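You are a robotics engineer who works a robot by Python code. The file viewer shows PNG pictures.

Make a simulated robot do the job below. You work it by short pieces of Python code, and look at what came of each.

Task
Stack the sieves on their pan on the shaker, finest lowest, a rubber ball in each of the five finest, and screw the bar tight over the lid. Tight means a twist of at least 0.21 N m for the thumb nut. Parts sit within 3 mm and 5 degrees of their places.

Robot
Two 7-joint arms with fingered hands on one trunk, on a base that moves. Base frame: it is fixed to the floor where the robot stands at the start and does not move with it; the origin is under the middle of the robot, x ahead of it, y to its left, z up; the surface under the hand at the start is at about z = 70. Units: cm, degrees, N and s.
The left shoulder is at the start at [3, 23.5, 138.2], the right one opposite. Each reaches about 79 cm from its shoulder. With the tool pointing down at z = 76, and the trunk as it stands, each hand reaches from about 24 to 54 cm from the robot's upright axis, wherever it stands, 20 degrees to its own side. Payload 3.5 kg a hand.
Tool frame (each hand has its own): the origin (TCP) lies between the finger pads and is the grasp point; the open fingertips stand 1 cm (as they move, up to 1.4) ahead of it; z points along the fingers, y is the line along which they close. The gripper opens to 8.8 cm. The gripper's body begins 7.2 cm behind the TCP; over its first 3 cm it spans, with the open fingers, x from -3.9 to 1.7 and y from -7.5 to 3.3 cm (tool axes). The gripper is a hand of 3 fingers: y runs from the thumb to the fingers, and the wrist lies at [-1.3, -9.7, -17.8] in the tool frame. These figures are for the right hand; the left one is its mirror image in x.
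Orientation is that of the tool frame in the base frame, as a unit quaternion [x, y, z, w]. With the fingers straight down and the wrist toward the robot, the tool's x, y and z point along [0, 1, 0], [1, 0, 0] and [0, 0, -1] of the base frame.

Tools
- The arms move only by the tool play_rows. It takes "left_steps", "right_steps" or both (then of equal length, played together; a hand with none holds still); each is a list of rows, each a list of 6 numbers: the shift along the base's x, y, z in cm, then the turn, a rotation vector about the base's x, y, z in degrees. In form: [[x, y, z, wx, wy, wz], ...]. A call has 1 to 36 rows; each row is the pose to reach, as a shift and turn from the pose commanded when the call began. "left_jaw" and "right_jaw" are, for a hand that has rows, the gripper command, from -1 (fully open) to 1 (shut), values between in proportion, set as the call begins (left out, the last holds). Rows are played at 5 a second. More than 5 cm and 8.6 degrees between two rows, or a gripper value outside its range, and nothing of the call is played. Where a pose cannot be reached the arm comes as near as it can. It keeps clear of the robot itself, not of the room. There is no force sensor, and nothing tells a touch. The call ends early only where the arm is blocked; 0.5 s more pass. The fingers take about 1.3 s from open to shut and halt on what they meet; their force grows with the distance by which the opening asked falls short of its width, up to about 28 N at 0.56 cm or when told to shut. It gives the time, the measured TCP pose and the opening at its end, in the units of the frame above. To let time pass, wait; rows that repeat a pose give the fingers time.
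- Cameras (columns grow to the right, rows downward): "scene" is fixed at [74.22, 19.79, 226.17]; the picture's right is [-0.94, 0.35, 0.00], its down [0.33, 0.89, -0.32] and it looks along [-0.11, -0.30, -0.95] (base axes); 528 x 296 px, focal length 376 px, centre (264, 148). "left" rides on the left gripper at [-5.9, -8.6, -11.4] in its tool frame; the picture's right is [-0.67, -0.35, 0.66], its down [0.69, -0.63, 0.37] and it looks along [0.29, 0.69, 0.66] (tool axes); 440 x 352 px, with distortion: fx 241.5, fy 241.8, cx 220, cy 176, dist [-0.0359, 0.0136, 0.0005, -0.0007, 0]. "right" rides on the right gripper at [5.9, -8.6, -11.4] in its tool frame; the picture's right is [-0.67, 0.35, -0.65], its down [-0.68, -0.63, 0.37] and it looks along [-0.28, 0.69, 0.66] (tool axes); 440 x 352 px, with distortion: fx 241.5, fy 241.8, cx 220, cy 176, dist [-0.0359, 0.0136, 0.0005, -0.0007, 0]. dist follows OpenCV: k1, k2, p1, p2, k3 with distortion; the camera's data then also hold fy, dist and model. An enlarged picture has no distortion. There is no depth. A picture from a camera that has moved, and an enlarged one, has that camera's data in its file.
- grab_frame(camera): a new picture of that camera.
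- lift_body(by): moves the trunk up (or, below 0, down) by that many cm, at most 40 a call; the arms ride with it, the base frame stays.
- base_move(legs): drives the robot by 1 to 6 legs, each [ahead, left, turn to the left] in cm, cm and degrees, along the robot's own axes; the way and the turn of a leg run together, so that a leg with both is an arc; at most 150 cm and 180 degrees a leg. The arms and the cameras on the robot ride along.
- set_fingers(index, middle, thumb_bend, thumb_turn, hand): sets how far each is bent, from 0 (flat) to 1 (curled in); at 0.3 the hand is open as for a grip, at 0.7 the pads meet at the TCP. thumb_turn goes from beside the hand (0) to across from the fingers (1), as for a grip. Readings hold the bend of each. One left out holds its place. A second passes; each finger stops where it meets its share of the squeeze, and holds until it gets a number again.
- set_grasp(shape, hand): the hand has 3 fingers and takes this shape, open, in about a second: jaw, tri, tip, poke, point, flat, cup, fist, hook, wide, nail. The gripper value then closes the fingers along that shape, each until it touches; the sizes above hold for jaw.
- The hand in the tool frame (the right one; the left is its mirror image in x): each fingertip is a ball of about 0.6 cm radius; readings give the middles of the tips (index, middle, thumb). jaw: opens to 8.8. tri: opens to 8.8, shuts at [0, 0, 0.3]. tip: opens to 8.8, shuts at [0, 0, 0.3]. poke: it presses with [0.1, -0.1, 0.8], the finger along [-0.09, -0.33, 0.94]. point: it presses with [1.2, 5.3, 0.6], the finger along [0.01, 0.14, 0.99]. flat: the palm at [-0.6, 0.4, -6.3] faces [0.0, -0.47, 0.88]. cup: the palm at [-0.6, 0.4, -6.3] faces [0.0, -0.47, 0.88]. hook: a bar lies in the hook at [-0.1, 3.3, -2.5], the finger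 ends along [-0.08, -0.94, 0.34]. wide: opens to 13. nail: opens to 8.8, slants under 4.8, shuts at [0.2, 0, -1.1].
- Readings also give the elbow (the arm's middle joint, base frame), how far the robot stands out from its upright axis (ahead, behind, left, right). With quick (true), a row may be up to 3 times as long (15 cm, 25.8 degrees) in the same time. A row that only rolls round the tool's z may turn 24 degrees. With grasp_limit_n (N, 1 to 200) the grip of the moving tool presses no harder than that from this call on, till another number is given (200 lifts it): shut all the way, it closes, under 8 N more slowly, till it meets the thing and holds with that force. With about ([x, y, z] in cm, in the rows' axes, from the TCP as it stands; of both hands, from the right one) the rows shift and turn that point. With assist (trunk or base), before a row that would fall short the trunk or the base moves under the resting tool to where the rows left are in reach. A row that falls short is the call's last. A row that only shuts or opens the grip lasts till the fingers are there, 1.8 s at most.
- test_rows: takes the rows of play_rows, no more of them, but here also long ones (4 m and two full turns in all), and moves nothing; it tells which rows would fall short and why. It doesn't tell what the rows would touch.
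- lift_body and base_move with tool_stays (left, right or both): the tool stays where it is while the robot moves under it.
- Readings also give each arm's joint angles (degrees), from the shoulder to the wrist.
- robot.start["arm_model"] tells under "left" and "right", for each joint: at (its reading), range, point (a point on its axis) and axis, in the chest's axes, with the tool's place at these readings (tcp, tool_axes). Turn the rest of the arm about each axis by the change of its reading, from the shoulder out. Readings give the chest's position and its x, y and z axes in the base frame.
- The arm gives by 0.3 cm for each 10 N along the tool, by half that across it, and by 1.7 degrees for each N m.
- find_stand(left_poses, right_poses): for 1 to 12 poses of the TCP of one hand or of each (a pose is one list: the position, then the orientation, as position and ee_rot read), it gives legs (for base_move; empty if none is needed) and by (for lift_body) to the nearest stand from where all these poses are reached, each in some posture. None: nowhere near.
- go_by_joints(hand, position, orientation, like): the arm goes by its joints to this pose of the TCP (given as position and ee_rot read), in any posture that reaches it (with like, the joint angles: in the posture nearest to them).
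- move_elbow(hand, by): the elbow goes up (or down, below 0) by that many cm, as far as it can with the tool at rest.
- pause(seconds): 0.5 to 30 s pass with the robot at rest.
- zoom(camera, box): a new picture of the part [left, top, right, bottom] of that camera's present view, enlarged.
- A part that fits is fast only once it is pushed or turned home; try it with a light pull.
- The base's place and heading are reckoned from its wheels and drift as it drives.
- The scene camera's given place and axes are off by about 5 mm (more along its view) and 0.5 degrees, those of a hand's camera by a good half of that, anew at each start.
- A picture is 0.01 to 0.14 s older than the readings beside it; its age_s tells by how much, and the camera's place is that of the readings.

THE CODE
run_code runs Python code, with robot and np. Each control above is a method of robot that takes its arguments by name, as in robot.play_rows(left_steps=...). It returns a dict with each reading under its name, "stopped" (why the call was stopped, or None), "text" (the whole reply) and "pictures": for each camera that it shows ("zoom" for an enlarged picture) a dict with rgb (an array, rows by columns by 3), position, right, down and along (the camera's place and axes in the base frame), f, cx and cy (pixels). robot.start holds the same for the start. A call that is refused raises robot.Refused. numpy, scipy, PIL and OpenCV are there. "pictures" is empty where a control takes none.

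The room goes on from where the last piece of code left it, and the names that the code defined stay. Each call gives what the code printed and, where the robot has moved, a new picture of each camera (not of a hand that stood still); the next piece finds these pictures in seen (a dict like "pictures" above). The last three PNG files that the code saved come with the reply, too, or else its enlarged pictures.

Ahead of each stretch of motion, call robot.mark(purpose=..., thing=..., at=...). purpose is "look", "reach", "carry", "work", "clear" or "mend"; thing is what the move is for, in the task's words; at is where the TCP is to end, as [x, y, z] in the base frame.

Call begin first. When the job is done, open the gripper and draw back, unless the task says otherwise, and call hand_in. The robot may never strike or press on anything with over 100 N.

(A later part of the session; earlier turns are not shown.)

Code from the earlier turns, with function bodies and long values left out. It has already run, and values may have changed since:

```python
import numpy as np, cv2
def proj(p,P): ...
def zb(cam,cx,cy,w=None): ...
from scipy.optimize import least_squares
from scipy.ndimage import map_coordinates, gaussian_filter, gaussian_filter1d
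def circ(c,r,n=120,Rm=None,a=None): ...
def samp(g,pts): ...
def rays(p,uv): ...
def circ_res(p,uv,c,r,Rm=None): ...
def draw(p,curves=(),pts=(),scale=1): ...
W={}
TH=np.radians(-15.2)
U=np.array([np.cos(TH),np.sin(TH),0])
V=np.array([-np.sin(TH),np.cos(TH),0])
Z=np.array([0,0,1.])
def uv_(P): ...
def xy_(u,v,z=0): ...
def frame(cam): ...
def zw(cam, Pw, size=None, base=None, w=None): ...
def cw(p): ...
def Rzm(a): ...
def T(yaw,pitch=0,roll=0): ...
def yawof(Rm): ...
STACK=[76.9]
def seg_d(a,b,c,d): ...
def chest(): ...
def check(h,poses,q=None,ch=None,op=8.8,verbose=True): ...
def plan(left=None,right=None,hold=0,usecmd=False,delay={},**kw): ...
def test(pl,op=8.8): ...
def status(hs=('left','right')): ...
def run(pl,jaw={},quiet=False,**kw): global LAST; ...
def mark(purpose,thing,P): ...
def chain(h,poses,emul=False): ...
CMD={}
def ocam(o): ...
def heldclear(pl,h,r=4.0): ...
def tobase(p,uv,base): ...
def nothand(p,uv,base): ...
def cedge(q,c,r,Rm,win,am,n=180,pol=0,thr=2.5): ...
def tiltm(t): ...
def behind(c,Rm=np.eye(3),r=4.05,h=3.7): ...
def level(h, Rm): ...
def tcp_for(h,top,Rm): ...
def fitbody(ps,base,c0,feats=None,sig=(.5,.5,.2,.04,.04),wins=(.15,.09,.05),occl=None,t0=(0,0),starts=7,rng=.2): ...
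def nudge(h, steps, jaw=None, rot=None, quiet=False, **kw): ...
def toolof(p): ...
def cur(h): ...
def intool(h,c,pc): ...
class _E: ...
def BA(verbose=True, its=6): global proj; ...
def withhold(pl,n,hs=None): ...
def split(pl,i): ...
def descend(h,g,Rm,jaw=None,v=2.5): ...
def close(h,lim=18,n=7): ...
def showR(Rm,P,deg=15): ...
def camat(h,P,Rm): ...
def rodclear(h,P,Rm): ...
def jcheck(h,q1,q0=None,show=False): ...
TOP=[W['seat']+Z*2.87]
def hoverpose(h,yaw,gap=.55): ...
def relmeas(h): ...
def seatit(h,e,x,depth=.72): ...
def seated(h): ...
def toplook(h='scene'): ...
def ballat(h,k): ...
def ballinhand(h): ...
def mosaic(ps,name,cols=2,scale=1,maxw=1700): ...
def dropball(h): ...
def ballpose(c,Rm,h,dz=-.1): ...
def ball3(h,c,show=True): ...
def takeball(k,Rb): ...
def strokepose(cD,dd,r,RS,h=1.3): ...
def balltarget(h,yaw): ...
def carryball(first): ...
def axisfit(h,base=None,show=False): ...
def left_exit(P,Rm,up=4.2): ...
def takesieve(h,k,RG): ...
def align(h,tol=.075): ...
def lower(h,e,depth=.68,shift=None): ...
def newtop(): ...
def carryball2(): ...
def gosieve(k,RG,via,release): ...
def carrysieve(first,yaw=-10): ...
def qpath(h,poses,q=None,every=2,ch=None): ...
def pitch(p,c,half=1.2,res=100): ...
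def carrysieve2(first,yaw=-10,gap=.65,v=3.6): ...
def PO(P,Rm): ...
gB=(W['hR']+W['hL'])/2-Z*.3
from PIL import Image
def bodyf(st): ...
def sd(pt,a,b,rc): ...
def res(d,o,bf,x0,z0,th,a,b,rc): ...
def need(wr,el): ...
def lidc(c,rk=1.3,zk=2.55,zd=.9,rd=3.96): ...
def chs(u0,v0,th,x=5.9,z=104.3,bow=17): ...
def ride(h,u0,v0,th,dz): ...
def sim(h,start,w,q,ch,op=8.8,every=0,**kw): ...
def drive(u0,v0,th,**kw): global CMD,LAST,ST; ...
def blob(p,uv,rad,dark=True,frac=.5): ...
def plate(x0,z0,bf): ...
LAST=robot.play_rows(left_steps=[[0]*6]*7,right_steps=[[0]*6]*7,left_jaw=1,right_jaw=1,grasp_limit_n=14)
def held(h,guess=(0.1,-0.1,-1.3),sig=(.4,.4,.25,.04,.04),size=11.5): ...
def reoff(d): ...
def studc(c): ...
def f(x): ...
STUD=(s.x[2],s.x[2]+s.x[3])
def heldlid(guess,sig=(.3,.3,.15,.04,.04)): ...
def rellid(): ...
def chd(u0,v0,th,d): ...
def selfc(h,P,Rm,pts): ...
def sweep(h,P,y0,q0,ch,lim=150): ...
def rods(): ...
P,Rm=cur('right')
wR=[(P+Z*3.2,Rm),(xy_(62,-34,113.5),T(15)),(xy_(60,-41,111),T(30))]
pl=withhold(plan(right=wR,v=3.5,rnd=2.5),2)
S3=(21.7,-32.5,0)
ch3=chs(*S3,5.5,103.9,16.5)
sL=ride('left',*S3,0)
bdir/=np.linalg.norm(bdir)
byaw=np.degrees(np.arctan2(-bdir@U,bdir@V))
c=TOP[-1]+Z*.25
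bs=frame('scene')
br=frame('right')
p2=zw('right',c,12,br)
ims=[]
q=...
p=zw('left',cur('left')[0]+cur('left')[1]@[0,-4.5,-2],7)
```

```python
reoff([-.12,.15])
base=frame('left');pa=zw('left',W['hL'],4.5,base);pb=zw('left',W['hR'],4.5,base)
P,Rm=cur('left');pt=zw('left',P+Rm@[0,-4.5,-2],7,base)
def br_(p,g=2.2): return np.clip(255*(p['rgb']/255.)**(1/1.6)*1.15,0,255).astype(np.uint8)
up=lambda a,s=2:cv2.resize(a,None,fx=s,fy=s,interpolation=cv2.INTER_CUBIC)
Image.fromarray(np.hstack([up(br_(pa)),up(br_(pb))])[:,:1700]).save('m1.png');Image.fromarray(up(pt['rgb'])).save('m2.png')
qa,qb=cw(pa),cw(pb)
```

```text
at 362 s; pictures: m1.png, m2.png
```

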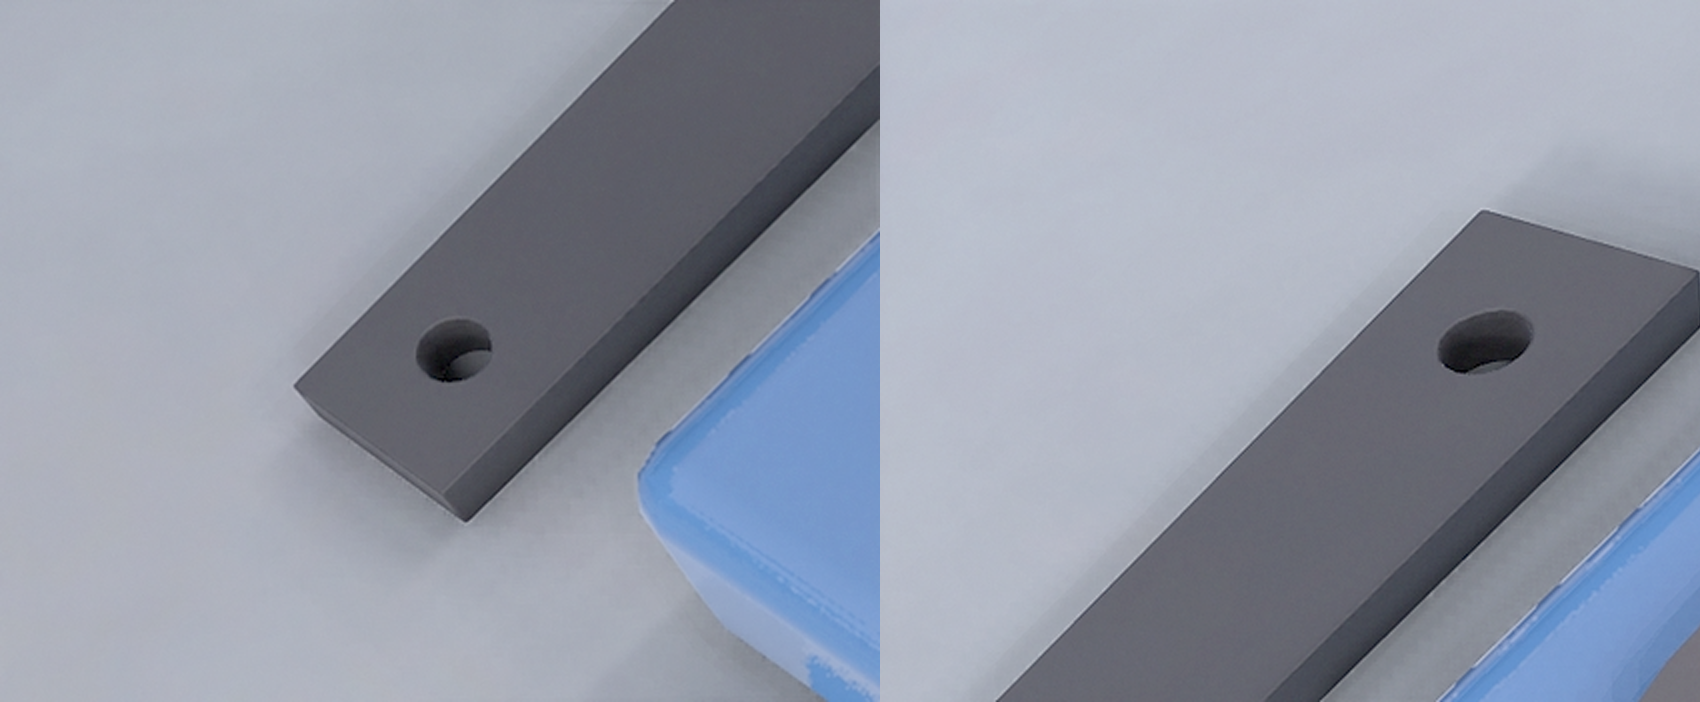

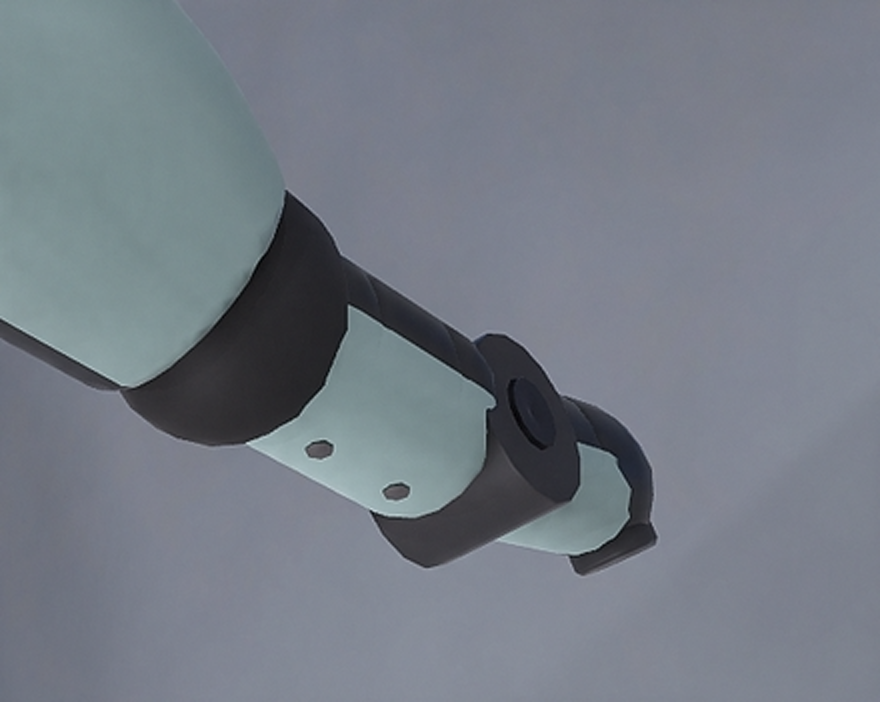

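```python
obs=[(qa,(1,1,0),(294,386)),(qa,(-1,1,0),(444,492)),(qa,(-1,1,-1),(467,521)),(qb,(1,-1,0),(603,210)),(qb,(-1,-1,0),(819,271))]
hol=[(qa,1,(454,350)),(qb,-1,(606,342))]
def f(x):
    c=np.r_[x[:2],x[2]];Rb=Rzm(TH+x[3]);r=[proj(q,c+Rb@(np.array(s)*[x[4]/2,x[5]/2,x[6]]))[0]-np.array(uv)/2 for q,s,uv in obs]
    r+=[proj(q,c+Rb@[0,7.5*s,0])[0]-np.array(uv)/2 for q,s,uv in hol];return np.concatenate(r)
s=least_squares(f,np.r_[gB[:2],71.6,0,2.5,18.5,1.15]);print(s.x[:2]-gB[:2],s.x[2],np.degrees(s.x[3]),s.x[4:],np.abs(s.fun).max())
BARD=s.x[4:].copy();cB=np.r_[s.x[:2],s.x[2]]
c=cB+V*7.5;e1=proj(qa,circ(c,.5,100));print(np.ptp(e1*2,axis=0),'seen 76 x 63')
# shaker's rear edge
d=rays(qa,np.array([[655,447],[880,232]])/2);Pe=qa['position']+d*((75.3-qa['position'][2])/d[:,2])[:,None];print([uv_(p) for p in Pe],uv_(cB))
```

```text
[-0.23 -0.09] 71.63498638936218 -0.023653127009782303 [ 2.74 18.33  1.13] 0.46502099242675854
[77.22 65.  ] seen 76 x 63
[array([ 81.  , -21.21]), array([ 80.97, -24.68])] [ 85.58 -28.9 ]
at 362 s; pictures: none, as the robot has not moved
```

```python
RB_=T(0,0,-20);tips=np.array([[-.52,4.9,.3],[.92,5,.33],[0,-5.02,.15]]);tw=tips@RB_.T;print(tw@np.c_[U,V,Z])
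def bargrasp(cB):
    g=cB+U*2.6;g=g-V*((tw[2]@V)*.5+(tw[0]@V+tw[1]@V)*.25);g[2]=cB[2]-1.13+.6+.03-tw[:,2].min();return g
gB2=bargrasp(cB);print(uv_(gB2),gB2[2],gB2[2]+tw[:,2]-70.5)
w=[(gB2+Z*13+V*8+U*1,RB_),(gB2+Z*7+V*1.5+U*.3,RB_),(gB2+Z*4.5,RB_)]
pl=plan(left=w,rnd=2.5);ok=test(pl);qpath('left',pl[0]['left'],every=0);print(chain('left',w+[(gB2,RB_)]));assert ok
mark('reach','bar',gB2);run(pl,jaw={'left':-.98});print(LAST['left_fingertips'],LAST['left_bend'])
```

```text
[[ 4.9  -0.59 -0.1 ]
 [ 5.    0.75 -0.62]
 [-5.02 -0.05 -0.14]]
[ 88.18 -28.92] 71.75974348608115 [1.16 0.63 1.12]
left ik err 0.02 {'rod': (2.7, 'cam', 'L'), 'low': (7.0, 'palm'), 'stack': (2.3, 'cam')} q [ 89.  43. -78.  83.  66. -54.  96.] elbow [62.  1. 99.]
rows 12 arms apart 31.4 ('cam', 'fing')
['every row is in reach']
max step [3. 5. 1. 7. 5. 5. 4.] margin [59. 60. 69. 22. 58. 79. 76.]
['every row is in reach']
left uvz [ 88.35 -28.79  76.21] yaw -0.1 w 8.15 err [ 0.2   0.08 -0.05] rot err [ 0.28  0.2  -0.11] elbow [62.  1. 99.] q [ 88.  43. -77.  83.  66. -55.  95.]
[[-0.44, 4.85, 0.16], [0.9, 5.04, 0.29], [0.01, -5.02, 0.12]] [0.3, 0.3, 0.34, 0.97]
at 367 s; pictures: scene, left
```

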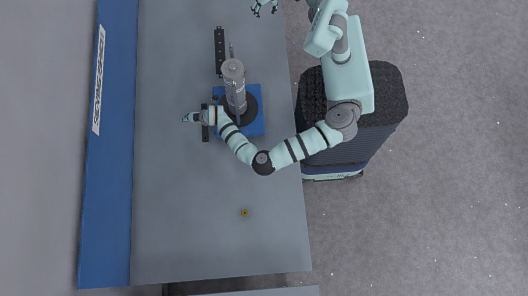

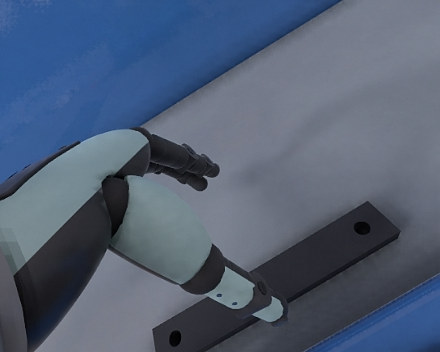

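```python
def ringfit(p,c,Rm,r=.485,win=.22,its=(1,.5,.3)):
    # centre of a hole's upper edge, shifted only across the line of sight; returns pixel of the centre
    q=cw(p);q['f32']=(255*(p['rgb']/255.)**(1/1.8)).astype(np.float32);a=q['along'];c=np.array(c,float);sc=q['f']/((c-q['position'])@a)
    g=gaussian_filter(q['f32'].mean(2),1.2);ts=np.linspace(0,2*np.pi,90,endpoint=False);dirs=np.c_[np.cos(ts),np.sin(ts),0*ts]@Rm.T
    ui,uo=proj(q,c+dirs*(r-.045)),proj(q,c+dirs*(r+.045));best=(-1e9,0,0);n=int(win*sc*2.5)
    for dx in range(-n,n+1,2):
        for dy in range(-n,n+1,2):
            s=np.clip(samp(g,uo+[dx,dy])-samp(g,ui+[dx,dy]),-3,12).sum()
            if s>best[0]: best=(s,dx,dy)
    d=(c-q['position']);c=c+(q['right']*best[1]+q['down']*best[2])/sc
    for wn in (.06,.04):
        uv=cedge(q,c,r,Rm,max(2,wn*sc),np.ones(120,bool),120,0,1.5)
        f=lambda x:circ_res(q,uv,c+q['right']*x[0]+q['down']*x[1],r,Rm)
        s=least_squares(f,[0,0],loss='cauchy',f_scale=.7);c=c+q['right']*s.x[0]+q['down']*s.x[1]
    return c,q,uv,int((np.abs(s.fun)<1).sum())
base=frame('left');ims=[];HB=[]
for sg in (1,-1):
    c=cB+V*7.5*sg;p=zw('left',c,3,base);c2,q,uv,n=ringfit(p,c,np.eye(3));d=c2-q['position'];HB.append((q['position'],d/np.linalg.norm(d)));print(n,len(uv))
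    q['rgb']=br_(p);ims.append(draw(q,[circ(c2,.485,60)],uv,scale=1.5))
def f(z): return np.linalg.norm(np.diff([o+d*(z-o[2])/d[2] for o,d in HB],axis=0))-15
from scipy.optimize import brentq
zb_=brentq(f,68,75);Hs=np.array([o+d*(zb_-o[2])/d[2] for o,d in HB]);print('z',zb_,[uv_(h) for h in Hs],Hs.mean(0)-cB)
ps=zb('scene',222,122,88);mosaic(ims+[up(ps['rgb'],1.3)],'m1.png',cols=2)
```

```text
97 120
82 120
z 71.51967152667802 [array([ 85.79, -21.05]), array([ 85.78, -36.05])] [ 0.29  0.29 -0.12]
at 367 s; pictures: m1.png
```

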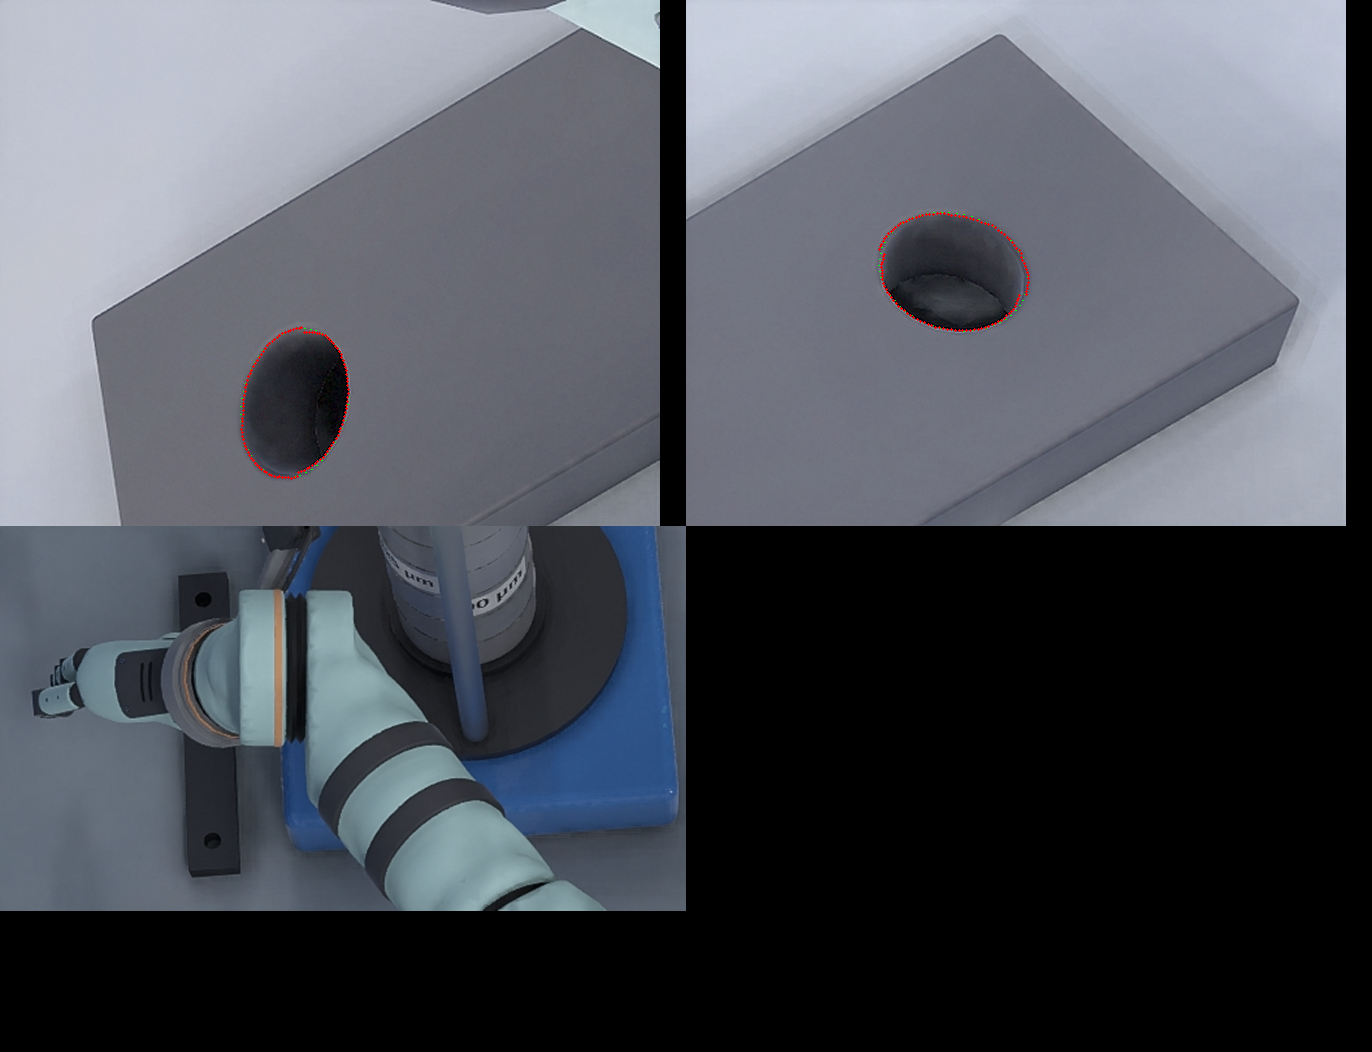

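```python
cB=np.r_[Hs.mean(0)[:2],71.55]
RB_=T(0,0,-17);tw=tips@RB_.T;gB2=bargrasp(cB)-Z*.08;print(uv_(gB2),gB2[2],gB2[2]+tw[:,2]-70.42)
pl=plan(left=[(gB2,RB_)],v=1.6,vend=.4);ok=test(pl);assert ok
run(pl);print(LAST['left_fingertips'],LAST['left_bend'])
P,Rm=cur('left');print('tips h',(np.array(LAST['left_fingertips'])@Rm.T+P)[:,2]-70.42)
p=zw('left',P+Rm@[0,-3.5,0],8);p=zw('right',P+Rm@[0,-3.5,0],8)
```

```text
[ 88.38 -28.57] 71.55456253781271 [1.   0.55 0.99]
left ik err 0.03 {'rod': (2.6, 'fore', 'L'), 'low': (2.5, 'palm'), 'stack': (2.4, 'cam')} q [ 85.  39. -79.  77.  61. -52.  94.] elbow [62. -1. 96.]
rows 4 arms apart 34.1 ('cam', 'fing')
['every row is in reach']
left uvz [ 88.32 -28.67  71.58] yaw 0.1 w 8.15 err [-0.09 -0.08  0.03] rot err [-0.08 -0.05  0.07] elbow [61. -1. 96.] q [ 85.  40. -78.  79.  60. -54.  96.]
[[-0.44, 4.85, 0.16], [0.9, 5.04, 0.29], [0.01, -5.02, 0.12]] [0.3, 0.3, 0.34, 0.97]
tips h [1.14 0.62 1.04]
at 368 s; pictures: scene, left, 1930_zoom.png, 1932_zoom.png
```

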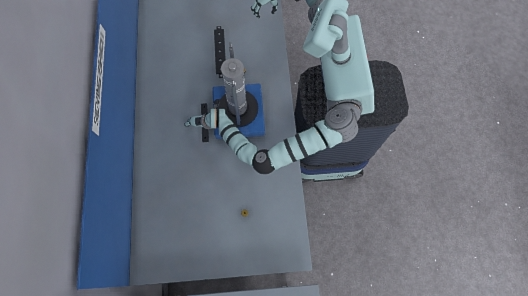

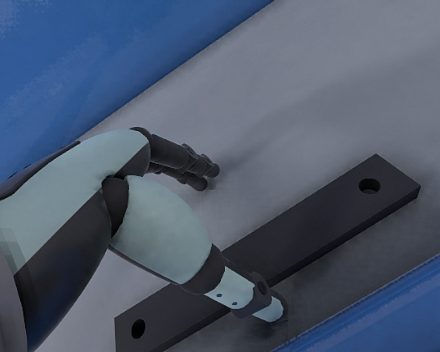

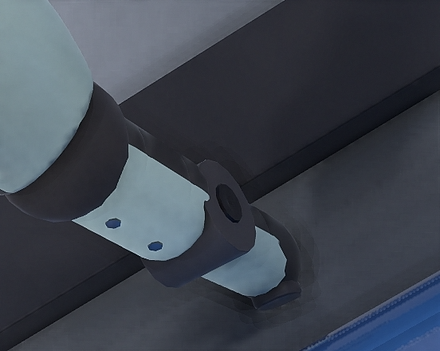

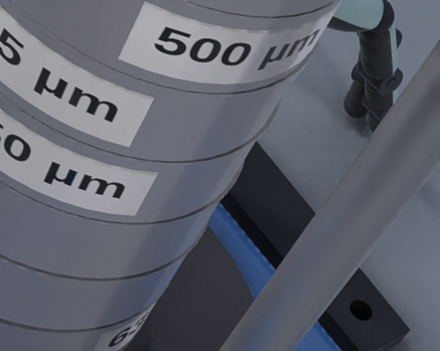

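```python
nudge('left',[-Z*.1]*8,jaw=1,grasp_limit_n=20);print(LAST['left_fingertips'],LAST['left_bend'],LAST['left_width'])
P,Rm=cur('left');print('tips h',(np.array(LAST['left_fingertips'])@Rm.T+P)[:,2]-70.42)
p=zw('left',P,8)
```

```text
left uvz [ 88.25 -28.61  71.4 ] yaw 0.2 w 4.95 err [-0.14 -0.   -0.05] rot err [-0.1  -0.01  0.22] elbow [61. -1. 96.] q [ 84.  40. -78.  78.  60. -54.  95.]
[[-0.5, 1.77, 0.32], [0.87, 2.25, 0.27], [-0.02, -4.31, 0.17]] [0.58, 0.56, 0.38, 0.98] 4.95
tips h [0.83 0.47 0.83]
at 370 s; pictures: scene, left, 1938_zoom.png
```

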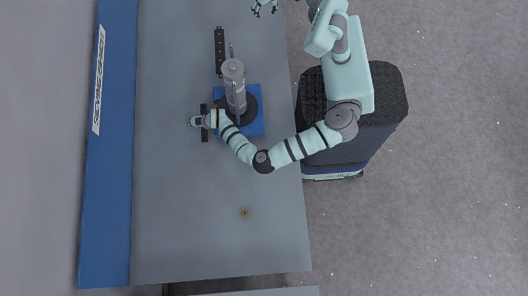

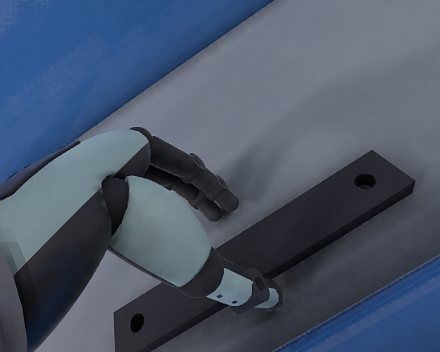

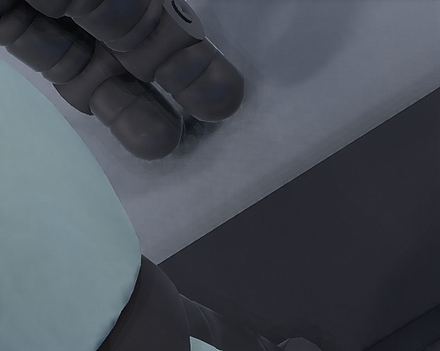

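```python
mark('reach','bar',CMD['left'][0]+U*.2)
nudge('left',[U*a+Z*.1 for a in (.5,1.3,2.1,2.6,2.6,2.1,1.3,.6,.25,.25)],jaw=.18,grasp_limit_n=20);print(LAST['left_fingertips'],LAST['left_bend'],LAST['left_width'])
P,Rm=cur('left');print('tips h',(np.array(LAST['left_fingertips'])@Rm.T+P)[:,2]-70.42)
p=zw('left',P,8)
```

```text
left uvz [ 88.58 -28.57  71.66] yaw 0.2 w 3.59 err [-0.05  0.02  0.11] rot err [-0.19 -0.07  0.18] elbow [61. -1. 97.] q [ 85.  40. -79.  78.  60. -53.  95.]
[[-0.49, 2.41, 0.4], [0.87, 2.42, 0.34], [-0.03, -2.39, 0.2]] [0.53, 0.53, 0.53, 1.0] 3.59
tips h [1.01 0.67 1.06]
at 373 s; pictures: scene, left, 1944_zoom.png
```

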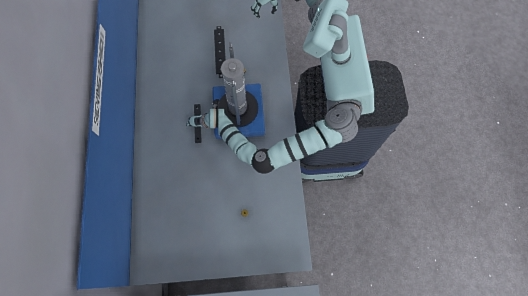

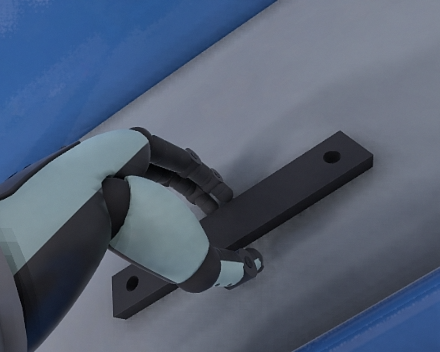

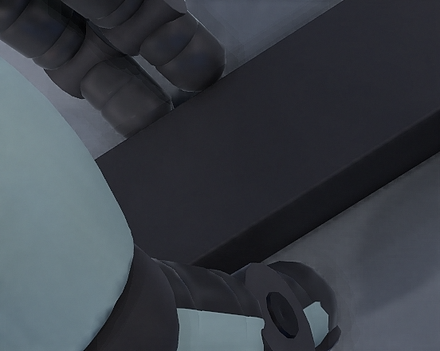

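```python
def holes(guess,Rb=np.eye(3),cam='left',win=.3,size=3.2):
    base=frame(cam);ims=[];HB=[]
    for c in guess:
        p=zw(cam,c,size,base);c2,q,uv,n=ringfit(p,c,Rb,win=win);d=c2-q['position'];HB.append((q['position'],d/np.linalg.norm(d),n,len(uv)))
        q['rgb']=br_(p);ims.append(draw(q,[circ(c2,.485,60,Rb)],uv,scale=1.5))
    return HB,ims
base=frame('left');qb=cw(base);g=[]
for uv in ((132,283),(332,157)):
    d=rays(qb,np.array([uv],float))[0];g.append(qb['position']+d*(71.55-qb['position'][2])/d[2])
HB,ims=holes(g);Hs=np.array([o+d*(71.55-o[2])/d[2] for o,d,_,_2 in HB]);P,Rm=cur('left')
print([h[2:] for h in HB],[uv_(h) for h in Hs],np.linalg.norm(Hs[0]-Hs[1]),'centre in tool',(Hs.mean(0)-P)@Rm,'world',uv_(Hs.mean(0)-P),'yaw',np.degrees(np.arctan2(-(Hs[0]-Hs[1])@U,(Hs[0]-Hs[1])@V)));mosaic(ims,'m1.png')
```

```text
[(90, 120), (99, 120)] [array([ 88.95, -20.9 ]), array([ 88.91, -35.93])] 15.030033986100248 centre in tool [0.18 0.34 0.06] world [0.34 0.16] yaw -0.15815320978673525
at 373 s; pictures: m1.png
```

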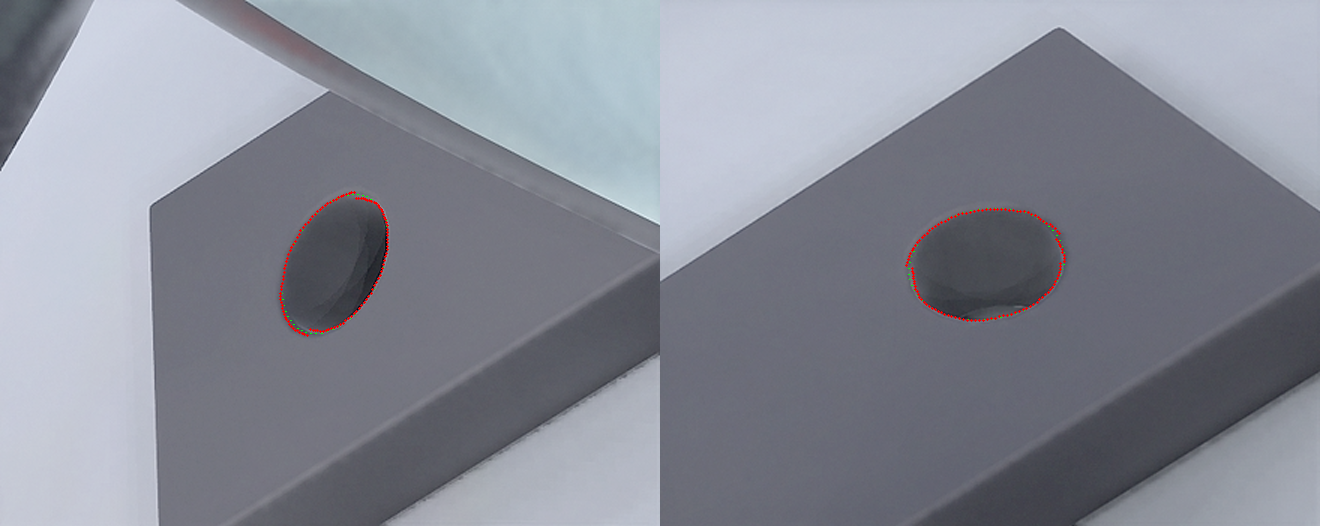

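```python
l=U*.28+V*.14-Z*.1
nudge('left',[l]*5,jaw=1,grasp_limit_n=20);print(LAST['left_fingertips'],LAST['left_bend'],LAST['left_width'])
P,Rm=cur('left');print('tips h',(np.array(LAST['left_fingertips'])@Rm.T+P)[:,2]-70.42)
HB,ims=holes(Hs);Hs=np.array([o+d*(71.55-o[2])/d[2] for o,d,_,_2 in HB])
print([h[2:] for h in HB],[uv_(h) for h in Hs],np.linalg.norm(Hs[0]-Hs[1]),'centre in tool',(Hs.mean(0)-P)@Rm,'yaw',np.degrees(np.arctan2(-(Hs[0]-Hs[1])@U,(Hs[0]-Hs[1])@V)))
HT=(Hs-P)@Rm;RBT=Rm.T@Rzm(TH)
ims.append(up(br_(zw('left',P,7)),1.5));mosaic(ims,'m1.png',cols=3)
```

```text
left uvz [ 88.91 -28.49  71.74] yaw 0.2 w 2.3 err [-0.02 -0.05  0.29] rot err [-0.21  0.01  0.22] elbow [62. -1. 97.] q [ 85.  39. -79.  77.  61. -52.  94.]
[[-0.5, 1.4, 0.19], [1.03, 1.85, 0.13], [-0.14, -1.18, 0.06]] [0.63, 0.58, 0.6, 1.0] 2.3
tips h [1.29 0.89 1.31]
[(83, 120), (87, 120)] [array([ 88.88, -20.93]), array([ 88.74, -35.85])] 14.921220076058932 centre in tool [ 0.15 -0.1   0.16] yaw -0.5583445530214176
at 374 s; pictures: scene, left, m1.png
```

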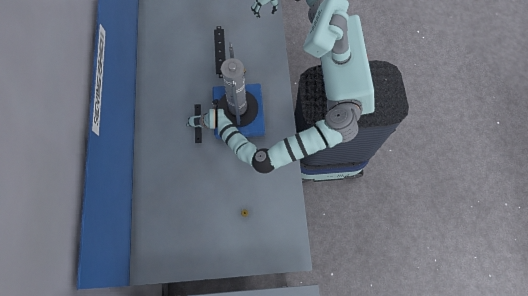

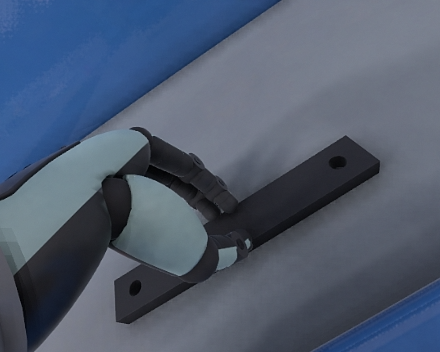

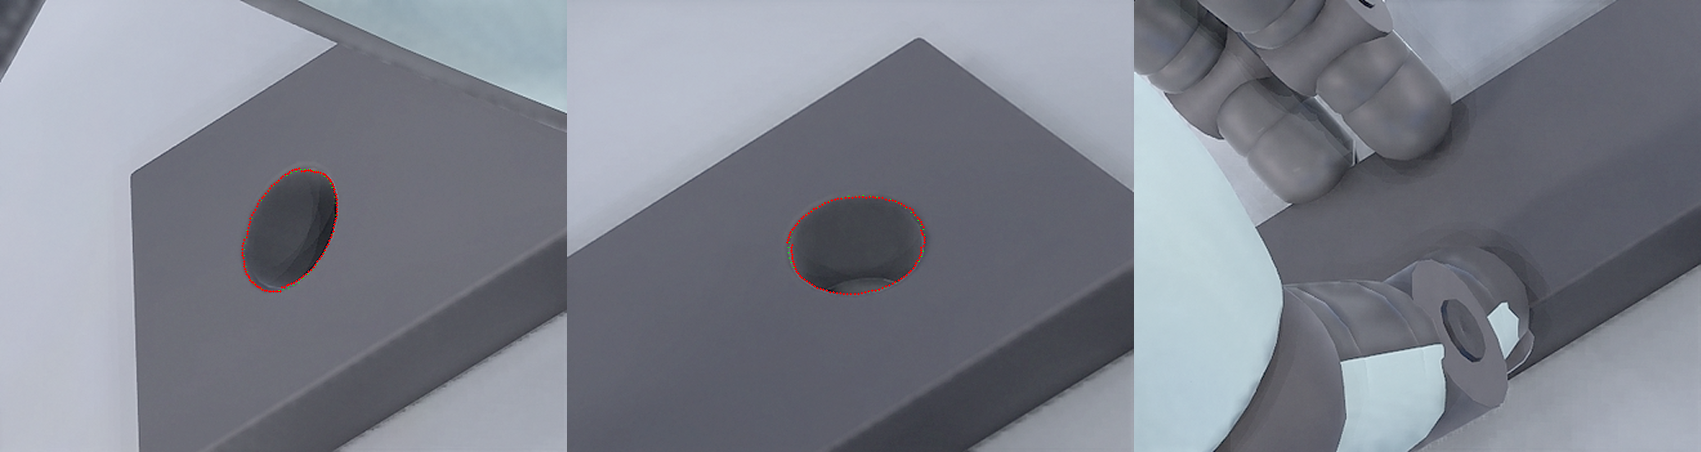

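```python
RB_=T(-.4,2,-9);tw=np.array([[-.5,2.6,.35],[.9,2.6,.3],[0,-2.6,.19]])@RB_.T
g=np.r_[Hs.mean(0)[:2],71.27]-V*((tw[2]@V)*.5+(tw[0]@V+tw[1]@V)*.25)+U*.03;print(g[2]+tw[:,2]-70.42)
P,Rm=cur('left')
pl=withhold(plan(left=[(g+Z*.6,RB_),(g,RB_)],v=.8,wmax=3,vend=.25,rnd=.3,hold=1),2);ok=test(pl,op=4);assert ok
mark('mend','bar',g);run(pl,jaw={'left':.05});print(LAST['left_fingertips'],LAST['left_bend'],LAST['left_width'])
P,Rm=cur('left');print('tips h',(np.array(LAST['left_fingertips'])@Rm.T+P)[:,2]-70.42)
HB,ims=holes(Hs);Hs=np.array([o+d*(71.55-o[2])/d[2] for o,d,_,_2 in HB])
print([h[2:] for h in HB],[uv_(h) for h in Hs],np.linalg.norm(Hs[0]-Hs[1]),'centre in tool',(Hs.mean(0)-P)@Rm,'yaw',np.degrees(np.arctan2(-(Hs[0]-Hs[1])@U,(Hs[0]-Hs[1])@V)))
Image.fromarray(up(br_(zw('left',P,7)),2)).save('m1.png');ps=zb('scene',222,122,88);Image.fromarray(ps['rgb']).save('m2.png')
```

```text
[0.67 0.5  0.57]
left ik err 0.01 {'rod': (1.3, 'fore', 'L'), 'low': (2.6, 'palm'), 'stack': (2.3, 'cam')} q [ 87.  36. -82.  75.  59. -59.  96.] elbow [62. -2. 97.]
rows 7 arms apart 35.1 ('wrist', 'fing')
['every row is in reach']
left uvz [ 88.88 -28.66  71.13] yaw -0.6 w 4.2 err [-0.02 -0.21 -0.14] rot err [ 0.01 -0.37 -0.24] elbow [62. -2. 97.] q [ 87.  37. -81.  77.  58. -60.  97.]
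[[-0.55, 2.73, 0.43], [0.89, 2.74, 0.31], [0.0, -2.74, 0.3]] [0.51, 0.51, 0.51, 1.0] 4.2
tips h [0.48 0.38 0.3 ]
[(90, 120), (88, 120)] [array([ 88.88, -21.14]), array([ 88.7 , -36.07])] 14.92774481088973 centre in tool [-0.02 -0.07 -0.43] yaw -0.6818957681088381
at 376 s; pictures: scene, left, m1.png, m2.png
```

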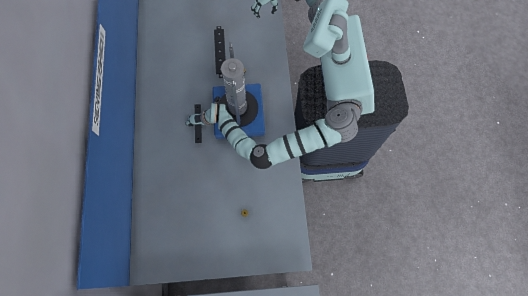

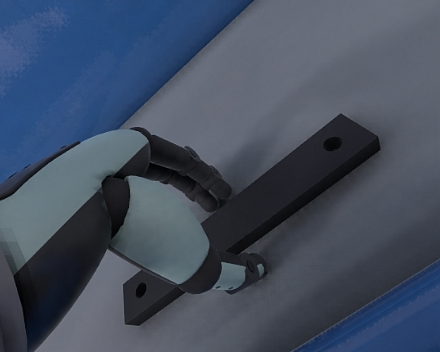

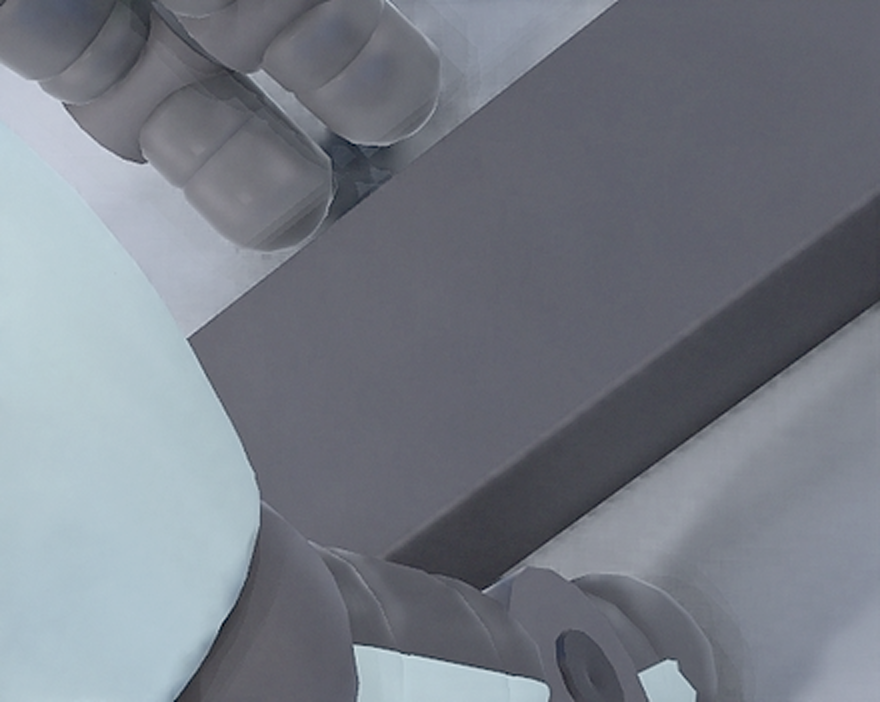

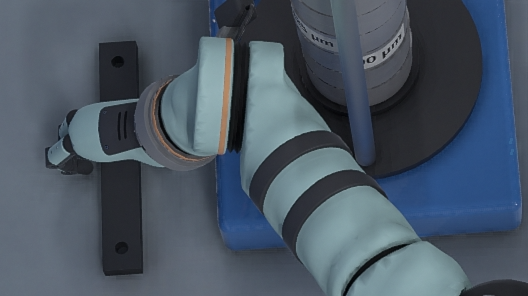

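```python
mark('reach','bar',g);close('left',16,5);status(['left'])
P,Rm=cur('left');print('tips h',(np.array(LAST['left_fingertips'])@Rm.T+P)[:,2]-70.42)
HB,ims=holes(Hs);Hs=np.array([o+d*(71.5-o[2])/d[2] for o,d,_,_2 in HB])
print([h[2:] for h in HB],[uv_(h) for h in Hs],np.linalg.norm(Hs[0]-Hs[1]),'centre in tool',(Hs.mean(0)-P)@Rm,'yaw',np.degrees(np.arctan2(-(Hs[0]-Hs[1])@U,(Hs[0]-Hs[1])@V)))
Image.fromarray(up(br_(zw('left',P,7)),2)).save('m1.png')
```

```text
left width 2.14 [[-0.54, 1.46, 0.31], [0.91, 1.63, 0.33], [-0.03, -1.84, 0.26]] None
left uvz [ 88.89 -28.66  71.09] yaw -0.7 w 2.14 err [-0.01 -0.21 -0.18] rot err [ 0.01 -0.41 -0.26] elbow [62. -2. 97.] q [ 87.  37. -81.  77.  58. -60.  97.]
tips h [0.5  0.27 0.34]
[(86, 120), (92, 120)] [array([ 88.63, -21.09]), array([ 88.43, -36.06])] 14.970879398442595 centre in tool [ 0.01 -0.34 -0.44] yaw -0.7446774996582152
at 378 s; pictures: scene, left, m1.png
```

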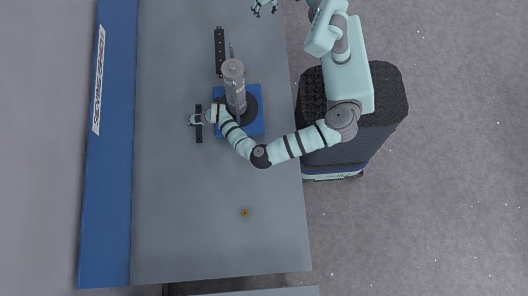

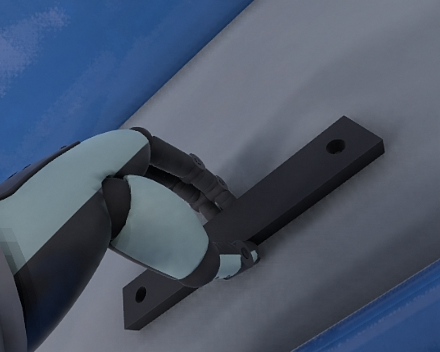

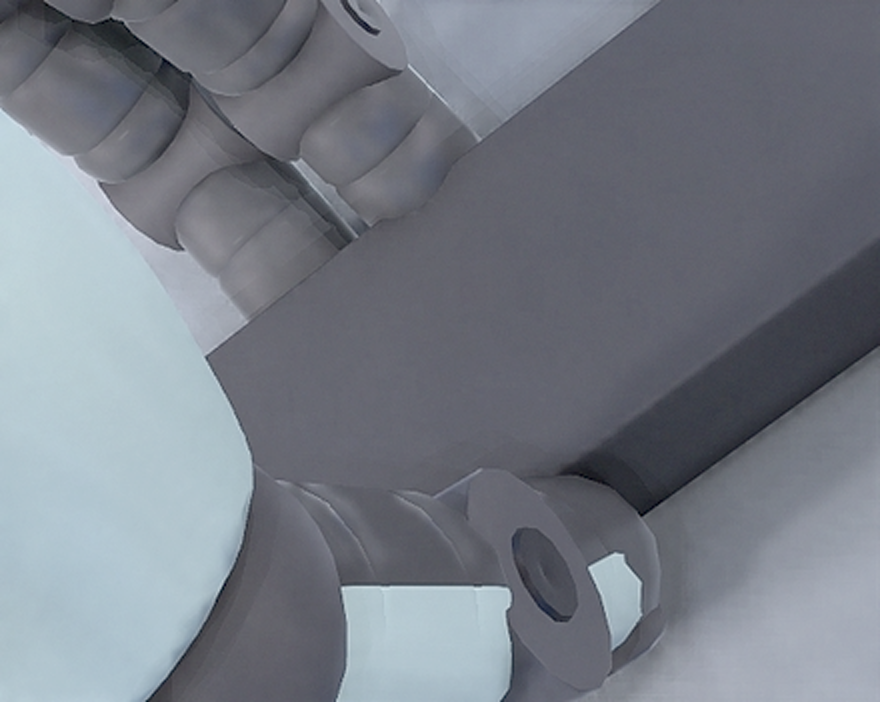

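```python
HT=(Hs-P)@Rm;Rb0=Rzm(TH+np.radians(-.745));RBT=Rm.T@Rb0;print(HT)
Rh=Rzm(TH)@RBT.T;hov=np.r_[W['seat'][:2],STUD[1]+1.13+.9]-Rh@HT.mean(0)
w=[(P+Z*5+V*2+U*.7,Rm),(xy_(89,-23.5,92),Rh),(xy_(86,-24.5,111),Rh),(xy_(80,-28.5,118.3),Rh),(hov+U*2+Z*1.5,Rh),(hov,Rh)]
pl=plan(left=w,v=3.2,vend=.45,rnd=2.5,v0=.5,acc=.8);ok=test(pl,op=2.5);qpath('left',pl[0]['left'],every=0)
def barclear(pl):
    m=99
    for P_,R_ in pl[0]['left']:
        a,b=P_+R_@(HT[0]+RBT@[0,1.7,-.55]),P_+R_@(HT[1]+RBT@[0,-1.7,-.55])
        g=min([seg_d(a,b,c,d+Z*.1)-r-1.4 for c,d,r in rods()]+[seg_d(a,b,np.r_[W['seat'][:2],77],np.r_[W['seat'][:2],106.6])-5.4]);print(np.round(np.r_[uv_(P_),P_[2],g],1),end=' ')
barclear(pl)
```

```text
[[ 7.41 -0.33 -1.59]
 [-7.38 -0.35  0.72]]
left ik err 0.01 {'rod': (1.5, 'fore', 'L'), 'low': (3.3, 'palm'), 'stack': (2.4, 'cam')} q [ 142.   54.  -75.  100.  127. -106.  117.] elbow [ 55.  -1. 125.]
rows 23 arms apart 14.3 ('cam', 'cam')
['every row is in reach']
max step [4. 3. 1. 5. 4. 3. 6.] margin [28. 60. 66. 44. 37. 57. 55.]
[ 89.  -28.3  71.9  13.6] [ 89.2 -27.7  73.5  13.4] [ 89.5 -26.9  75.8  13.3] [ 89.5 -26.1  78.8  13.3] [ 89.4 -25.5  81.9  13.2] [ 89.3 -24.9  85.1  13.1] [ 89.1 -24.3  88.2  13. ] [ 89.  -23.7  91.3  12.9] [ 88.6 -23.6  94.5  12.5] [ 88.1 -23.8  97.6  12. ] [ 87.6 -24.  100.7  11.5] [ 87.1 -24.1 103.9  11. ] [ 86.6 -24.3 107.   10.5] [ 86.  -24.6 110.1  10.3] [ 84.6 -25.4 112.7   9.7] [ 82.8 -26.7 115.    9.2] [ 80.9 -27.9 117.1   8.7] [ 78.5 -29.3 117.9   6.9] [ 76.  -30.6 117.5   4.5] [ 73.9 -31.7 117.    2.7] [ 72.3 -32.2 116.4   1.2] [ 71.3 -32.3 115.8   0.2] [ 70.7 -32.3 115.3  -0.3]
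at 378 s; pictures: scene
```

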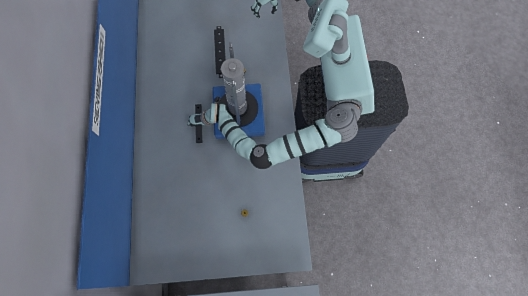

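```python
hov=hov+Z*.6
w=[(P+Z*5+V*2+U*.7,Rm),(xy_(89,-23.5,92),Rh),(xy_(86,-24.5,111),Rh),(xy_(80,-28.5,119),Rh),(hov+U*2+Z*1.5,Rh),(hov,Rh)]
pl=plan(left=w,v=3.2,vend=.45,rnd=2.5,v0=.5,acc=.8);ok=test(pl,op=2.5);assert ok
mark('carry','bar',hov-Z*4.4);run(pl);print(LAST['left_fingertips'],LAST['left_width'])
P,Rm=cur('left');base=frame('left');ims=[]
for i in (0,1):
    c=P+Rm@HT[i];p=zw('left',c-Z*1.8,6,base);q=cw(p);q['rgb']=br_(p);st=np.r_[(W['seat']+V*7.5*(1-2*i))[:2],STUD[1]]
    ims.append(draw(q,[circ(c,.485,60,Rm@RBT),circ(st,.3,40),circ(st-Z*3.15,.75,60)],np.zeros((0,2)),scale=1.9))
mosaic(ims,'m1.png')
```

```text
left ik err 0.01 {'rod': (1.4, 'fore', 'L'), 'low': (3.2, 'palm'), 'stack': (2.4, 'cam')} q [ 142.   54.  -75.   99.  128. -106.  117.] elbow [ 55.  -1. 125.]
rows 24 arms apart 14.9 ('cam', 'cam')
['every row is in reach']
left uvz [ 70.65 -32.06 115.81] yaw 0.1 w 0.03 err [ 0.01  0.28 -0.1 ] rot err [0.3  0.23 0.04] elbow [ 55.  -1. 125.] q [ 143.   54.  -75.  100.  129. -107.  117.]
[[-0.46, -0.04, 0.24], [1.09, 0.42, 0.43], [0.24, 0.19, 0.08]] 0.03
at 384 s; pictures: scene, left, m1.png
```

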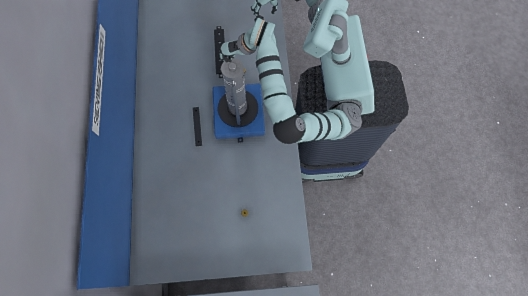

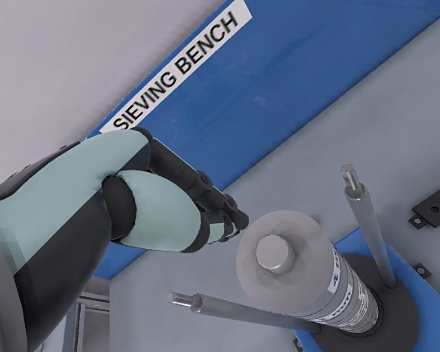

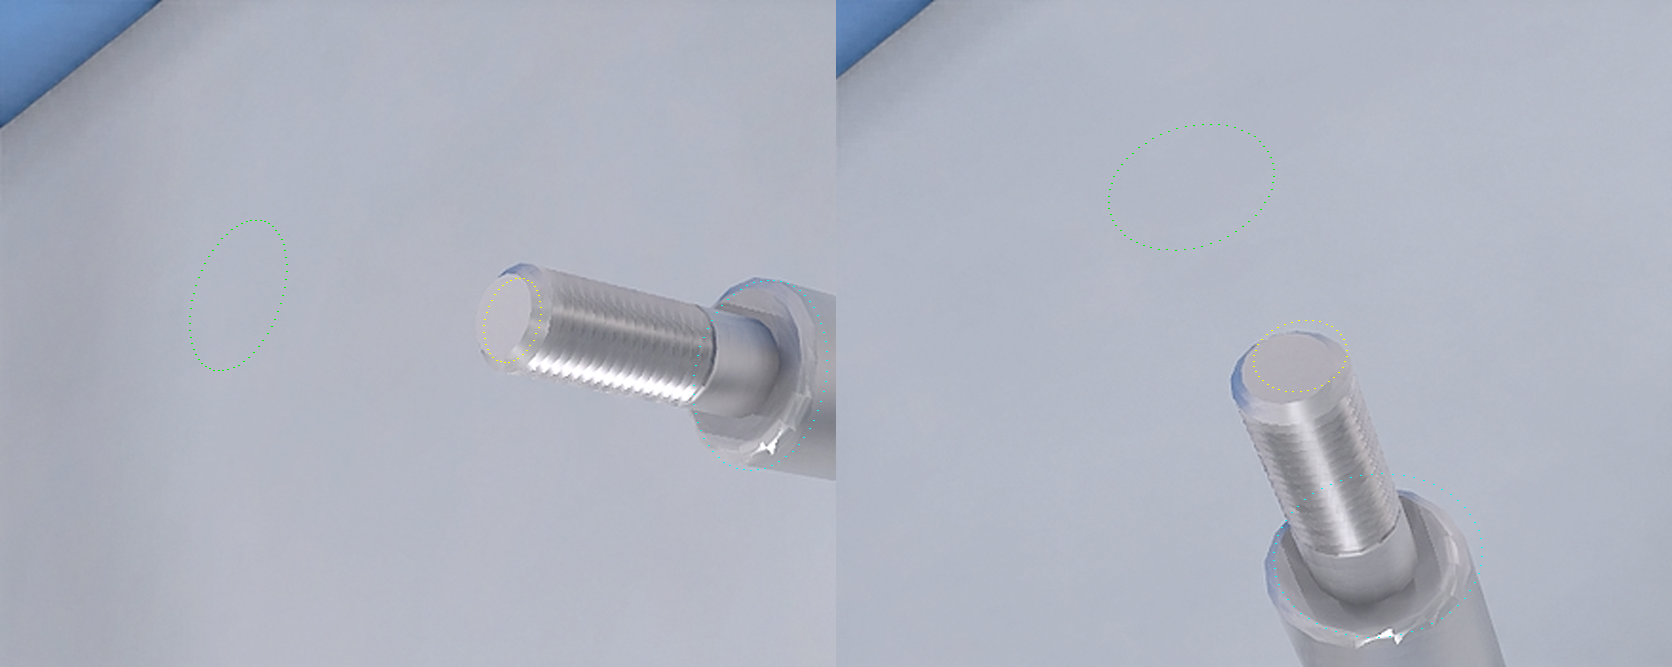

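```python
bs=frame('scene');qb=cw(bs)
p=zb('scene',198,126,100);q=cw(p);Image.fromarray(up(br_(p),2)).save('m1.png')
g=[xy_(88.3,-18.5,71.55),xy_(88,-33.5,71.55)]
Hs=[]
for c in g:
    p=zw('scene',c,None,bs);q=cw(p);uv0=proj(q,c)[0];sc=q['f']/((c-q['position'])@q['along'])
    gg=gaussian_filter(p['rgb'].astype(float).mean(2),2);Y,X=np.mgrid[:gg.shape[0],:gg.shape[1]];gg[np.hypot(X-uv0[0],Y-uv0[1])>sc*2.5]=255
    i=np.unravel_index(gg.argmin(),gg.shape);uv,el=blob(p,np.array(i[::-1],float),sc*.85);d=rays(q,uv[None])[0];Hs.append(q['position']+d*((71.57-q['position'][2])/d[2]))
Hs=np.array(Hs);print([uv_(h) for h in Hs],np.linalg.norm(Hs[0]-Hs[1]),np.degrees(np.arctan2(-(Hs[0]-Hs[1])@U,(Hs[0]-Hs[1])@V)))
```

```text
[array([ 88.81, -19.72]), array([ 89.47, -34.7 ])] 14.997392492720783 2.529935176493594
at 387 s; pictures: m1.png
```

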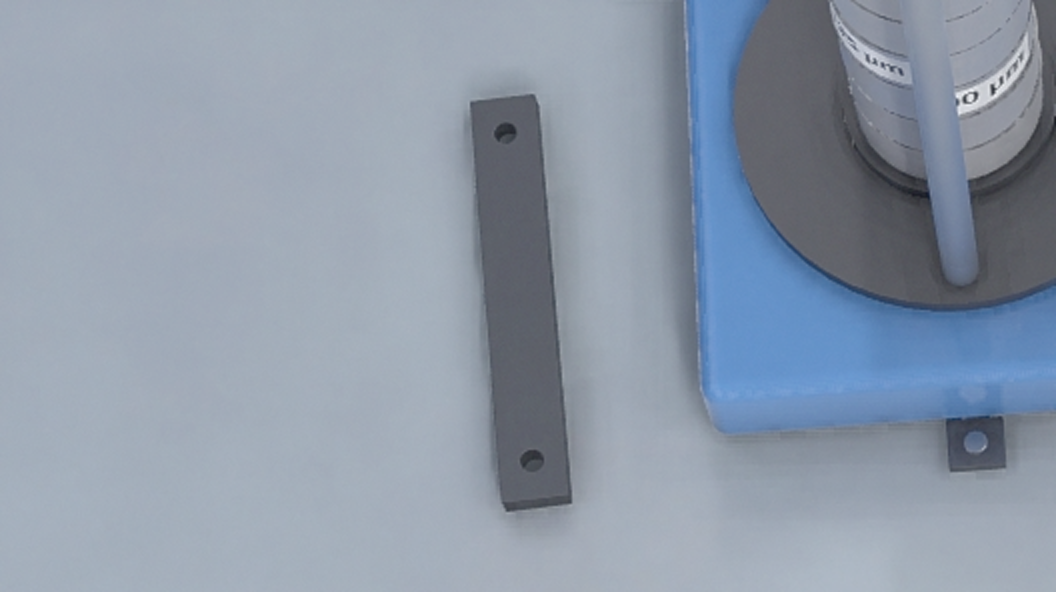

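```python
byaw=2.5;cB=Hs.mean(0)
RB_=T(byaw,1.5,-5);tw=np.array([[-.52,2.6,.38],[.9,2.6,.32],[0,-2.6,.25]])@RB_.T
g=np.r_[cB[:2],71.2]-V*((tw[2]@V)*.5+(tw[0]@V+tw[1]@V)*.25);print(g[2]+tw[:,2]-70.42)
w=[(xy_(80,-28.5,116.5),Rh),(xy_(86.5,-24,109),T(0,0,-12)),(xy_(89.5,-23.5,92),T(0,0,-12)),(g+Z*6+V*1.2,T(byaw,1,-8)),(g+Z*1.9,RB_)]
pl=plan(left=w,v=4.2,vend=.6,rnd=2.5);ok=test(pl,op=4.2);qpath('left',pl[0]['left'],every=0);check('left',pl[0]['left']+[(g,RB_)],op=4.2)
```

```text
[0.51 0.45 0.46]
left ik err 0.01 {'rod': (1.3, 'fore', 'L'), 'low': (4.6, 'palm'), 'stack': (2.4, 'wrist')} q [ 91.  37. -82.  77.  64. -67.  99.] elbow [63. -3. 98.]
rows 17 arms apart 15.8 ('cam', 'fing')
['every row is in reach']
max step [5. 3. 2. 7. 6. 5. 7.] margin [29. 60. 65. 47. 37. 58. 58.]
left ik err 0.01 {'rod': (1.2, 'fore', 'L'), 'low': (2.7, 'palm'), 'stack': (2.4, 'wrist')} q [ 89.  35. -83.  75.  61. -65.  99.] elbow [63. -3. 97.]
at 388 s; pictures: scene
```

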